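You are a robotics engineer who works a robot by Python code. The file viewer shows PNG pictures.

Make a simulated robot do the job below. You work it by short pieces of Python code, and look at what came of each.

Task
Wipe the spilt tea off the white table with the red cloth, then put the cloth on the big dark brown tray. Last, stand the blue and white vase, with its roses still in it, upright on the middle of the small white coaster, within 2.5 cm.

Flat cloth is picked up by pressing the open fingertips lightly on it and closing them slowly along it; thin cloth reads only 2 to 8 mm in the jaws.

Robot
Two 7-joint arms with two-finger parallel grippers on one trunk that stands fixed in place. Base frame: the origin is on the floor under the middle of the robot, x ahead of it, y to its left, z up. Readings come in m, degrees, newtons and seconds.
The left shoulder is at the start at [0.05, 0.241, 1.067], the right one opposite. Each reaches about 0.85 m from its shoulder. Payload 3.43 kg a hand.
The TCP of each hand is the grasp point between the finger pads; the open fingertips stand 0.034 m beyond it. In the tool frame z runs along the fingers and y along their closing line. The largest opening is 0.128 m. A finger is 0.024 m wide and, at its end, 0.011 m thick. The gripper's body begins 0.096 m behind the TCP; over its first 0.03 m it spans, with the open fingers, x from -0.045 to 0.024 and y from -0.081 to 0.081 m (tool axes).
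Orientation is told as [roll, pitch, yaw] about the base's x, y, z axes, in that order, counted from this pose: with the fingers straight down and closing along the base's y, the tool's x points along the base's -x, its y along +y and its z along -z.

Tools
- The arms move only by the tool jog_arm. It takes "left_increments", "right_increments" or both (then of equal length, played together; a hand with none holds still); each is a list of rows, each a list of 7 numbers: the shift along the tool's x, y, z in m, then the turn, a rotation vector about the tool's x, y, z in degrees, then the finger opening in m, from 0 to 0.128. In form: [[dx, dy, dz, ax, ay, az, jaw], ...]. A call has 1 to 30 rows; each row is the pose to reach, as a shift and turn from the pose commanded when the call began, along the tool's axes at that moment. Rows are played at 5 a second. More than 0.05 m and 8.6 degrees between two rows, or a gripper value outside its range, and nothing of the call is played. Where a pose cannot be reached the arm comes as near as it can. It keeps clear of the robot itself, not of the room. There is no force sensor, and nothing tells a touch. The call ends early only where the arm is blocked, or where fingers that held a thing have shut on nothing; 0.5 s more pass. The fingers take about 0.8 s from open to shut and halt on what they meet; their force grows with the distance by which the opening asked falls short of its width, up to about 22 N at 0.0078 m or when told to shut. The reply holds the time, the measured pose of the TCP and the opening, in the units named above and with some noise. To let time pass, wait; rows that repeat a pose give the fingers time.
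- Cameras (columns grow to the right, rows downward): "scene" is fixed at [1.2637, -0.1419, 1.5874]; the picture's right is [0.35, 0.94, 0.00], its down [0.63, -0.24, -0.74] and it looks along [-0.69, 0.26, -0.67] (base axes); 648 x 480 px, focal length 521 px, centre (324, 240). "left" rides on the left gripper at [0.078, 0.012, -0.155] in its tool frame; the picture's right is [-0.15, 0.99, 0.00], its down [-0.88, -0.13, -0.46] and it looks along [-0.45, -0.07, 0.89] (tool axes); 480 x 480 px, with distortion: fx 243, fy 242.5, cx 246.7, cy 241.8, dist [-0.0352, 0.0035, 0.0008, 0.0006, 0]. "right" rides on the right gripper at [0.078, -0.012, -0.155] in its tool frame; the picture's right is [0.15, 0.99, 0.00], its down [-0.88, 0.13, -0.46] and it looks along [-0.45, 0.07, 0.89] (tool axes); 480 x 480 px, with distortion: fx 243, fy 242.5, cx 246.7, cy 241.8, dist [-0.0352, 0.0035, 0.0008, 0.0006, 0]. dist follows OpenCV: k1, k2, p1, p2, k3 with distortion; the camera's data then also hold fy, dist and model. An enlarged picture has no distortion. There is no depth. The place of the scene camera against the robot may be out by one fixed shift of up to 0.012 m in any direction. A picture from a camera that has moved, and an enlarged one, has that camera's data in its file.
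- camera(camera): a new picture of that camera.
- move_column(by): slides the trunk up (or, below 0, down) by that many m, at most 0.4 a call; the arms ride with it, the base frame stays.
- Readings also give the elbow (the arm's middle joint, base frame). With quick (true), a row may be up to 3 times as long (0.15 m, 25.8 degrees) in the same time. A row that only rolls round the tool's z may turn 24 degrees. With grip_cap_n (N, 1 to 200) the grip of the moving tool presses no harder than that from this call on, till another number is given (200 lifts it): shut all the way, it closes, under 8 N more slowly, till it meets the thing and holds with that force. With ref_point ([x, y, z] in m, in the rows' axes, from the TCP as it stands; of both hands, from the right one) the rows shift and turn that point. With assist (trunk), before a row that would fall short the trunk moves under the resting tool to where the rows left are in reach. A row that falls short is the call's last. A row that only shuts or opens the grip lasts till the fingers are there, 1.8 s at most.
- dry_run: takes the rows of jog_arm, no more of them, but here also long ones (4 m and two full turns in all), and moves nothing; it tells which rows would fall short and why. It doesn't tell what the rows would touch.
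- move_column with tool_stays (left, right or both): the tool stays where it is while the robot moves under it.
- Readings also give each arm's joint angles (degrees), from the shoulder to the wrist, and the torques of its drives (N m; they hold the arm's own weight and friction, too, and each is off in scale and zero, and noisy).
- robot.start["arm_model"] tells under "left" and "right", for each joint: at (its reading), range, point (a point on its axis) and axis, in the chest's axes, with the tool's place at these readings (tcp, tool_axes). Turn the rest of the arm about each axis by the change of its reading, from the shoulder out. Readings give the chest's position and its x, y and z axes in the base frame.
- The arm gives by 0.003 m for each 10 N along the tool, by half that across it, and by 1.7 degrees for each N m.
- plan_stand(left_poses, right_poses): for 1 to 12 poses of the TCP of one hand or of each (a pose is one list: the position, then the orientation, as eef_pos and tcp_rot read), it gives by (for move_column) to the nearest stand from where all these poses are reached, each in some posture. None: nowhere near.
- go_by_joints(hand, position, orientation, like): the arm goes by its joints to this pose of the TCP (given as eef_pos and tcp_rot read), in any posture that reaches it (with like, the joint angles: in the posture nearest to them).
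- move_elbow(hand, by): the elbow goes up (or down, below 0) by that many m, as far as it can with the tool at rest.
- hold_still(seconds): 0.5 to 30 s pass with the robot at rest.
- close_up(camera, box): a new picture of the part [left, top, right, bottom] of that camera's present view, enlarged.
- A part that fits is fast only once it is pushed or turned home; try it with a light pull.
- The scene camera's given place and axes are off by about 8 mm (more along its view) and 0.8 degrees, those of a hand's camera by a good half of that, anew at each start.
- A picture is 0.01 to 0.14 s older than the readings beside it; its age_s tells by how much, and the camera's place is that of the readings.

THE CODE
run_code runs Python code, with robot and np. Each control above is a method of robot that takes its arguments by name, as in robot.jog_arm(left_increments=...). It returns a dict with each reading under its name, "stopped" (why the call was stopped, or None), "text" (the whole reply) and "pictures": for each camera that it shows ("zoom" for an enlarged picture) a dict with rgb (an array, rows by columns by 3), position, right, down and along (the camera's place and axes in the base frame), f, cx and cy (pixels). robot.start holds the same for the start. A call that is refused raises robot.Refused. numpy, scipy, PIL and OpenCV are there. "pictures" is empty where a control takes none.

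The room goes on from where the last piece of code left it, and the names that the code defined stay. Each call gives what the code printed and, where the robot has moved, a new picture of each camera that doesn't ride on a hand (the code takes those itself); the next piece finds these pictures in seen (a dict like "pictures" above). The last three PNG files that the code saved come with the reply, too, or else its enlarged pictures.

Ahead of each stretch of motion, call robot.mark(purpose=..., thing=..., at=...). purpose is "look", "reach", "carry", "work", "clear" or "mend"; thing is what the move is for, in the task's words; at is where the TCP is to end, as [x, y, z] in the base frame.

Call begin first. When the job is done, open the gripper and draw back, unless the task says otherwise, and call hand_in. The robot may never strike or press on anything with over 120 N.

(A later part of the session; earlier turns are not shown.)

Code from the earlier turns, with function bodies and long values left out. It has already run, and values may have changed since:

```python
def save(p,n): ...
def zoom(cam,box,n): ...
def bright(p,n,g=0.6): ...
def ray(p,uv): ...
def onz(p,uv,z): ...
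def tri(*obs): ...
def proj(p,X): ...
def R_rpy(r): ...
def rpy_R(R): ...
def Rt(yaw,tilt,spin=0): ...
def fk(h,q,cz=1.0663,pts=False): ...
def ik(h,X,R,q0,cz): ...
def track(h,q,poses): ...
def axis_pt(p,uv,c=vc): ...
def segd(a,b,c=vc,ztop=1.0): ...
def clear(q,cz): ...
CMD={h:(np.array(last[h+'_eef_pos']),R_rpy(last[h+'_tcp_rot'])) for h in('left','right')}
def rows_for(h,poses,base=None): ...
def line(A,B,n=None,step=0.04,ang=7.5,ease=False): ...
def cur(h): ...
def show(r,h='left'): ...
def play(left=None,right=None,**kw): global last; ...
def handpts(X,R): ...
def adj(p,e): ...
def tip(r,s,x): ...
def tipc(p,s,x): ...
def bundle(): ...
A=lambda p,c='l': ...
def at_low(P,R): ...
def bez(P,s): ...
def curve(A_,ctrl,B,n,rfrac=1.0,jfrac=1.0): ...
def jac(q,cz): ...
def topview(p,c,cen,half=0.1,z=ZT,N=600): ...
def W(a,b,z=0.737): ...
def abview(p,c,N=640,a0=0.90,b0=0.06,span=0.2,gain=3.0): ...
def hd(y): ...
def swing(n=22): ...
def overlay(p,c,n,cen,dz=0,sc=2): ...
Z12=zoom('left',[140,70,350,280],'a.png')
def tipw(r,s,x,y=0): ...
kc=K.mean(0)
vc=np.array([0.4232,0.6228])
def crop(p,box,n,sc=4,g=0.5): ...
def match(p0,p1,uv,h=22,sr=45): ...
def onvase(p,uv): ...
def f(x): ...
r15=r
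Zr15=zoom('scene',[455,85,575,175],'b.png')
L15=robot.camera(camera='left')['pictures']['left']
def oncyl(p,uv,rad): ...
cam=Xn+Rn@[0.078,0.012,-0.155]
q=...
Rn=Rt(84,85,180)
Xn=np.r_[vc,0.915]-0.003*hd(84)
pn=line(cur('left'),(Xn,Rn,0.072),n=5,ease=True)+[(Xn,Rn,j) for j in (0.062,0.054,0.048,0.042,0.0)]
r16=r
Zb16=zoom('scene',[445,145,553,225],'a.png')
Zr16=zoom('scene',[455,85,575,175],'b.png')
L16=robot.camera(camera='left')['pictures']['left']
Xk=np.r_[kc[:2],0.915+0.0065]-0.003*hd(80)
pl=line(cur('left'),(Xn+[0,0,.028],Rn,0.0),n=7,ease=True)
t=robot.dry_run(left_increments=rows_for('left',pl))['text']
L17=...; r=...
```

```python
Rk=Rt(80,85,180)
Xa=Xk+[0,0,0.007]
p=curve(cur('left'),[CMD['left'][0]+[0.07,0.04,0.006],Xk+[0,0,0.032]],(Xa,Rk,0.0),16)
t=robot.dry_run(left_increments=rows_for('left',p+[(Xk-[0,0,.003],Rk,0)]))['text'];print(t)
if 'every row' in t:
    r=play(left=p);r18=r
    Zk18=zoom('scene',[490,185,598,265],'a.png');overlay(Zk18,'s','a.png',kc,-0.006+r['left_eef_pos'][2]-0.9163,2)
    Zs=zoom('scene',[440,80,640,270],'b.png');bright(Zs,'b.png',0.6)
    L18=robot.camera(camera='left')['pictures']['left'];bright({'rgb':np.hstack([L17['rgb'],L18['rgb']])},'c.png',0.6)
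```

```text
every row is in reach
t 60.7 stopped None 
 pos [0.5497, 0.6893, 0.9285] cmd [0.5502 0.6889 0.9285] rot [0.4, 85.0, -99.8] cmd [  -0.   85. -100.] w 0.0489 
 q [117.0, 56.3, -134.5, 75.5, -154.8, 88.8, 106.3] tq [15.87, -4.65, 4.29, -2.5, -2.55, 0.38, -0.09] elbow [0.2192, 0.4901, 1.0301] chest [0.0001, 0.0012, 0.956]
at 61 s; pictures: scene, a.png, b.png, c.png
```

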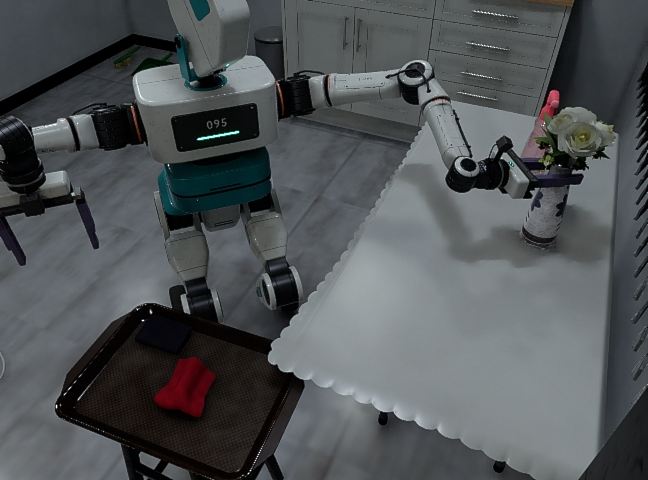

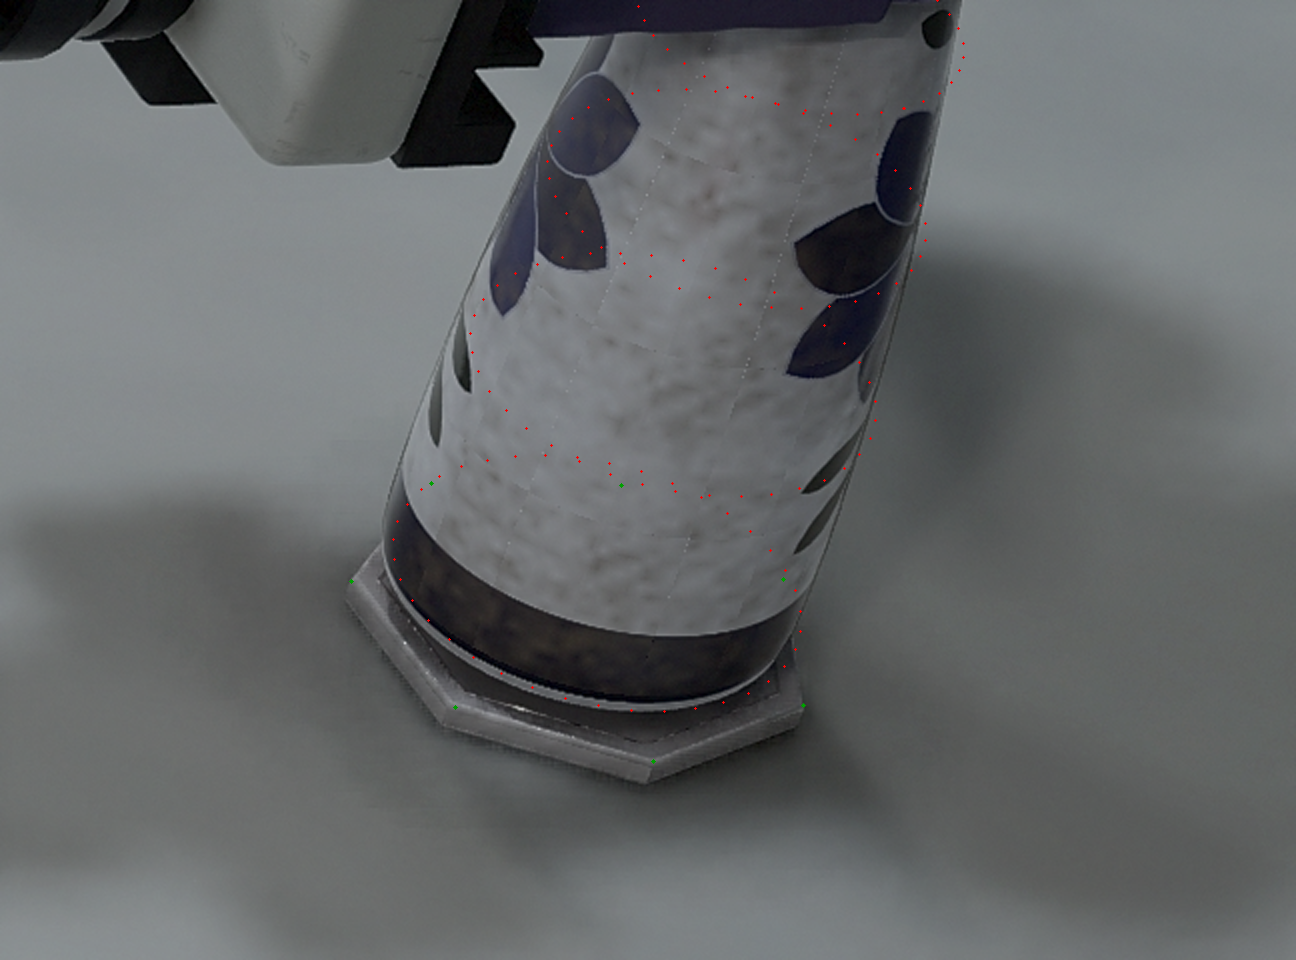

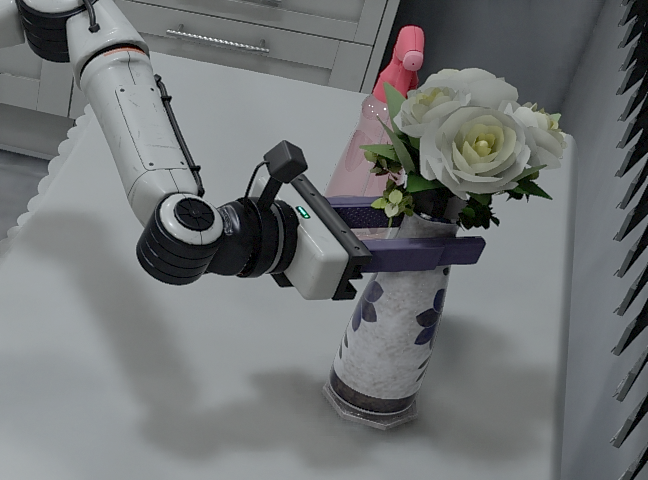

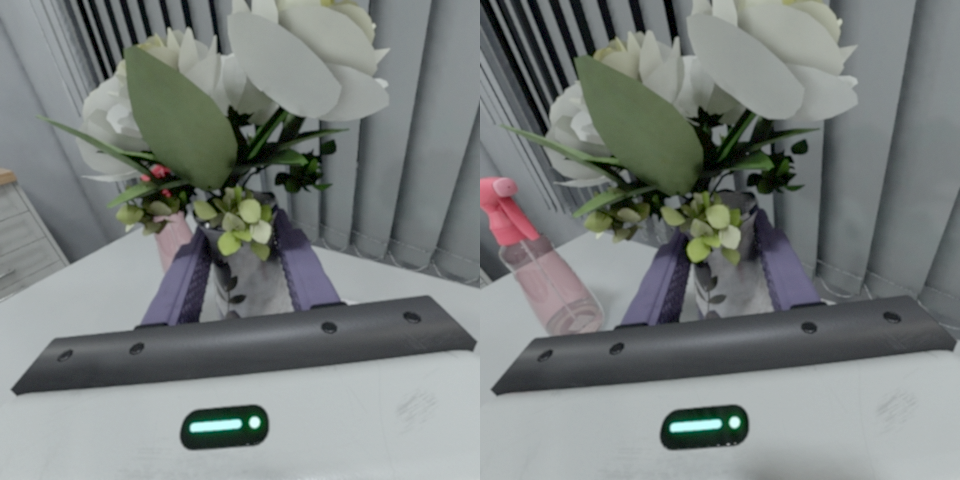

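```python
Xk2=Xk+[0.0008,0.0008,0]
robot.mark(purpose='carry',thing='blue and white vase',at=Xk2.tolist())
r=play(left=line(cur('left'),(Xk2,Rk,0.0),n=3));r19=r
Zk19=zoom('scene',[490,185,598,265],'a.png');overlay(Zk19,'s','a.png',kc,0.0005,2)
Xo=Xk2-0.17*hd(80)+[0,0,-0.004];Ro=Rt(80,74,180)
po=[(Xk2,Rk,0.048),(Xk2,Rk,0.054),(Xk2-[0,0,.002],Rk,0.064),(Xk2-[0,0,.006]-0.003*hd(80),Rk,0.078)]
po+=curve(po[-1],[Xk2-0.08*hd(80)-[0,0,.016]],(Xo,Ro,0.10),10)
print(robot.dry_run(left_increments=rows_for('left',po))['text'])
```

```text
t 61.5 stopped None 
 pos [0.5526, 0.6898, 0.9225] cmd [0.551  0.6897 0.9215] rot [-0.1, 85.1, -100.1] cmd [  -0.   85. -100.] w 0.0489 
 q [115.9, 56.0, -134.4, 74.8, -154.9, 88.5, 107.0] tq [13.67, -4.53, 3.71, -2.47, -1.92, 0.24, 0.04] elbow [0.2258, 0.4913, 1.0253] chest [0.0, 0.0009, 0.956]
every row is in reach
at 61 s; pictures: scene, a.png
```

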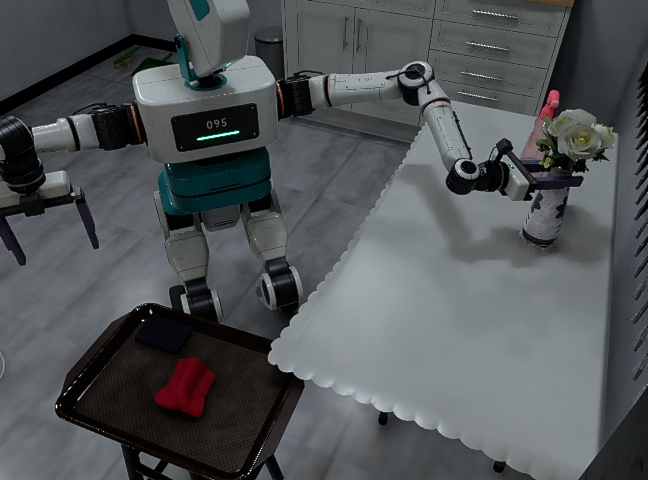

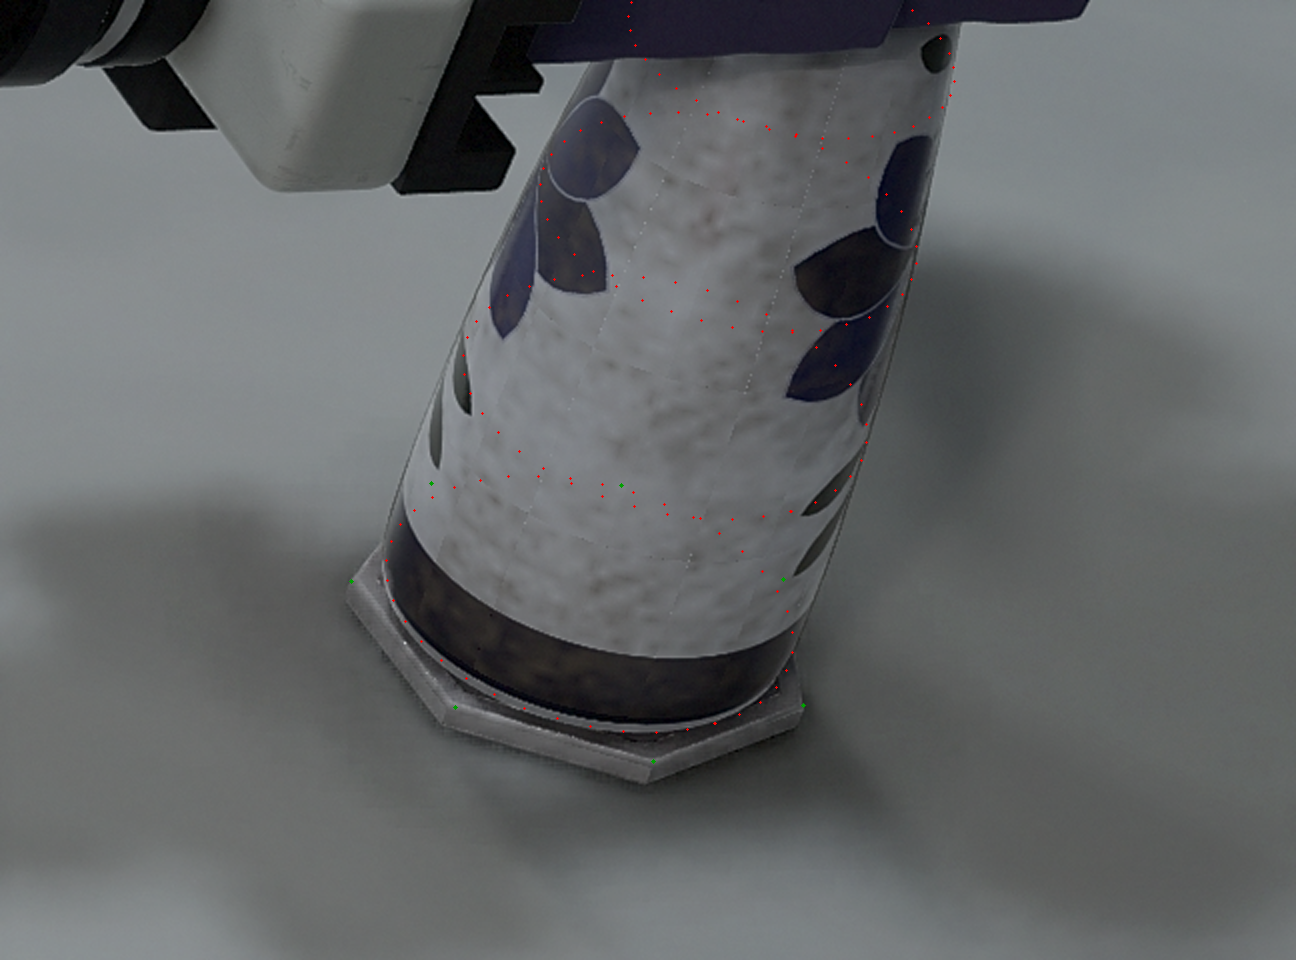

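```python
Xk3=Xk2-[0,0,0.0012]
po=[(Xk3,Rk,0.044),(Xk3,Rk,0.053),(Xk2-[0,0,.003],Rk,0.064),(Xk2-[0,0,.007]-0.003*hd(80),Rk,0.078)]
po+=curve(po[-1],[Xk2-0.08*hd(80)-[0,0,.02]],(Xo,Ro,0.11),10)
robot.mark(purpose='clear',thing='blue and white vase',at=Xo.tolist())
r=play(left=po);r20=r
Zk20=zoom('scene',[470,90,640,265],'a.png');overlay(Zk20,'s','a.png',kc,0.0005,2)
L20=robot.camera(camera='left')['pictures']['left'];overlay(L20,'l','b.png',kc,0.0005)
Zs=zoom('scene',[390,250,570,390],'c.png');bright(Zs,'c.png',0.7)
```

```text
t 64.7 stopped None 
 pos [0.5213, 0.5228, 0.9181] cmd [0.5214 0.5223 0.9175] rot [-0.7, 73.9, -100.8] cmd [  -0.   74. -100.] w 0.108 
 q [118.0, 50.1, -124.3, 96.3, -139.3, 112.8, 112.3] tq [12.9, -3.47, 4.27, -1.74, -1.17, 0.29, -0.06] elbow [0.2432, 0.4665, 1.0492] chest [-0.0006, 0.0004, 0.9571]
at 65 s; pictures: scene, a.png, b.png, c.png
```

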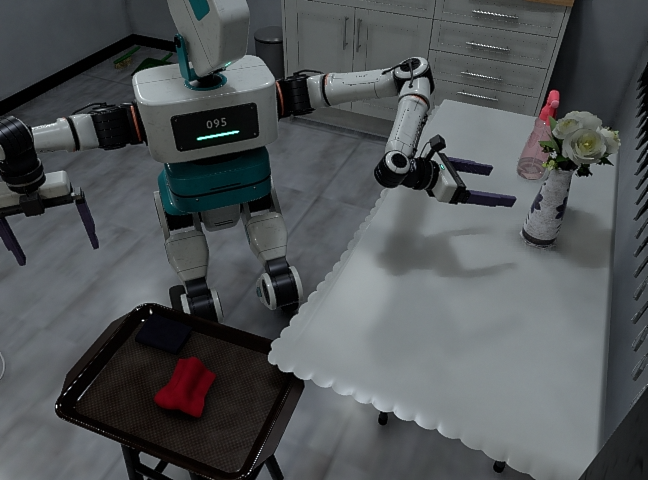

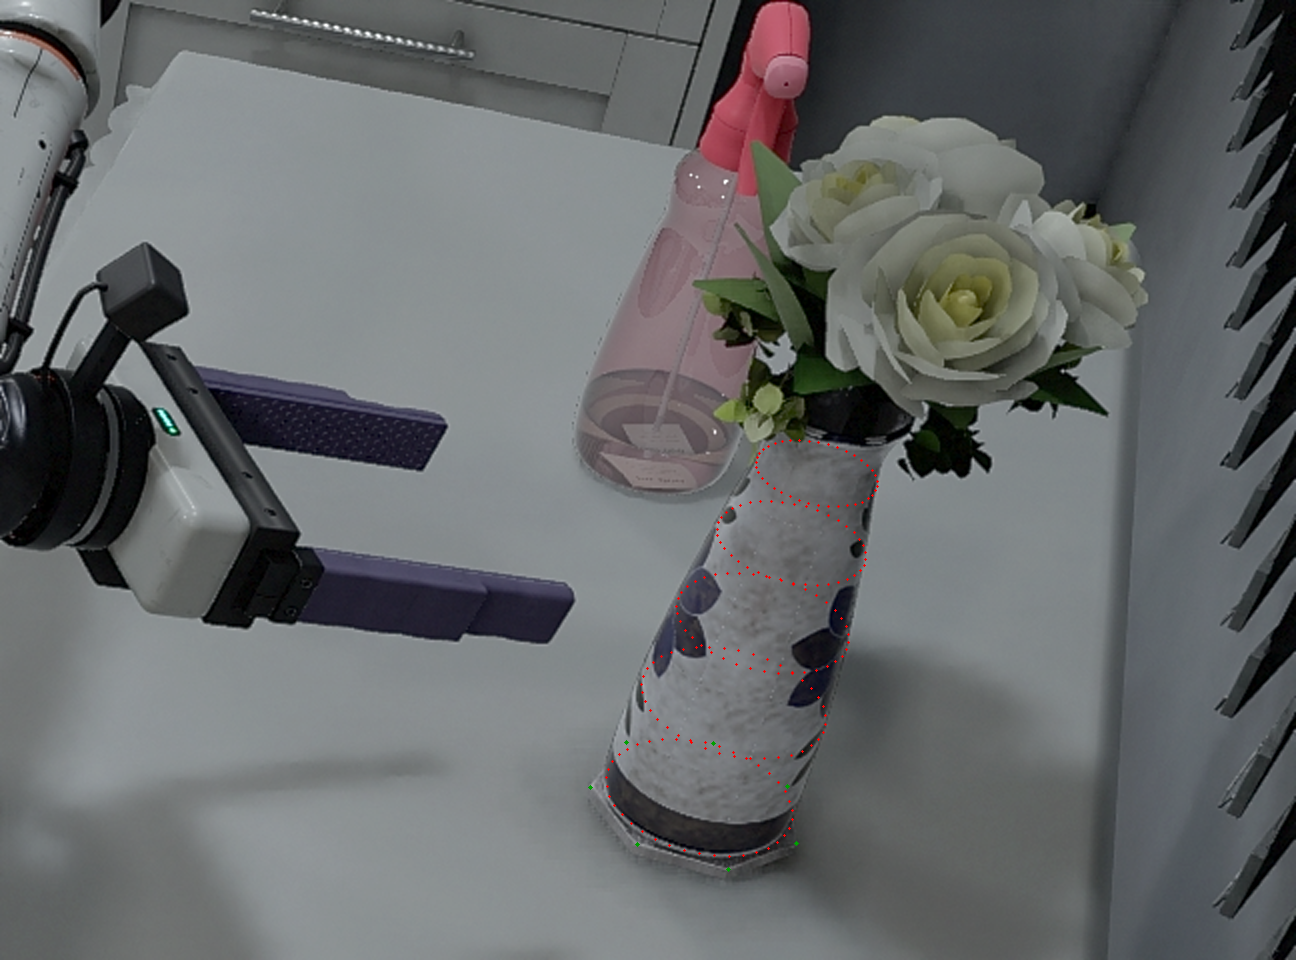

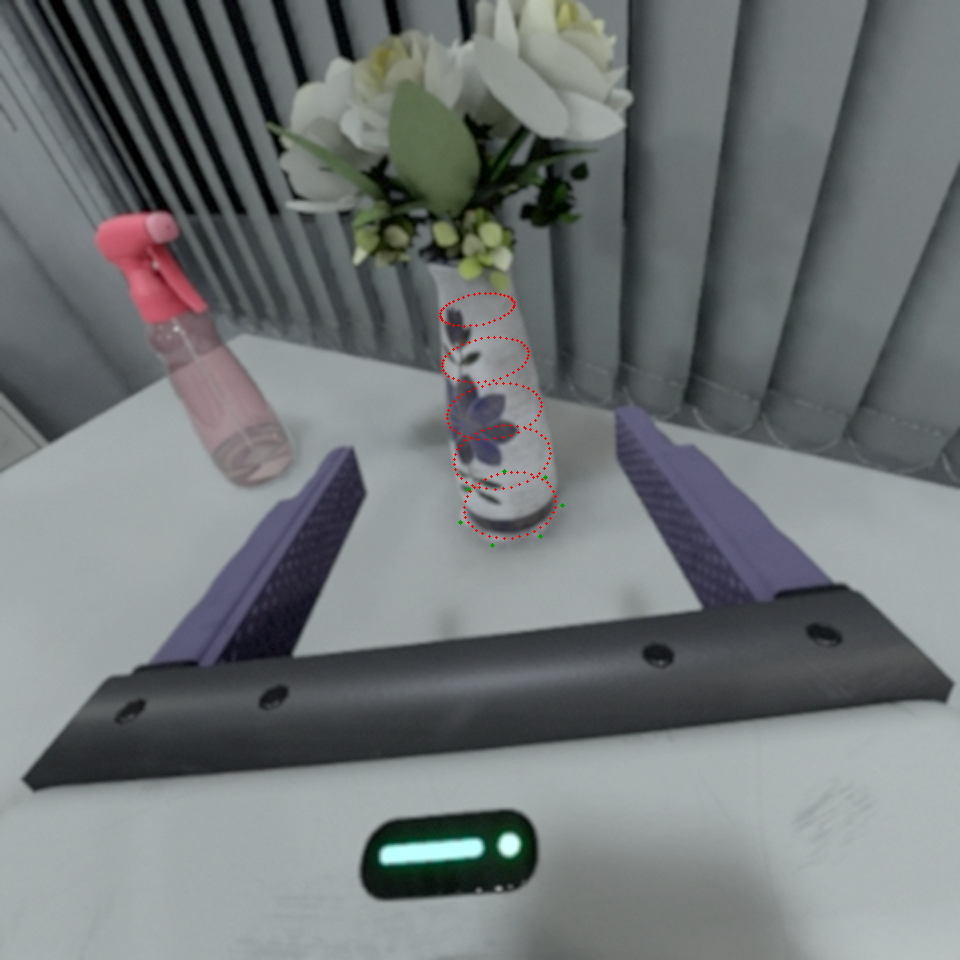

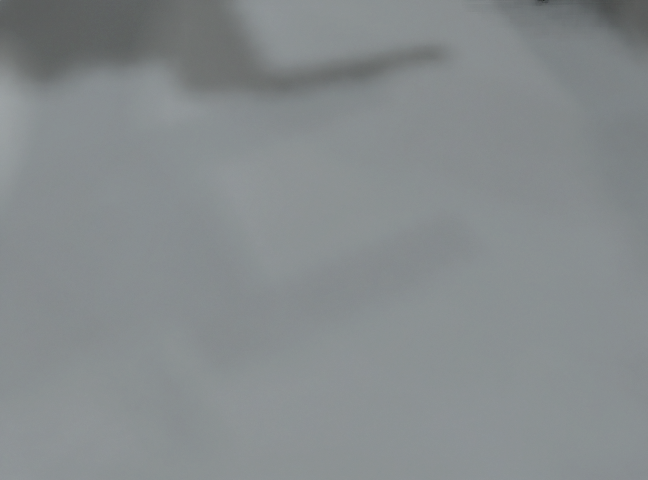

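Request:
hand_in()

```text
Handed in.
```

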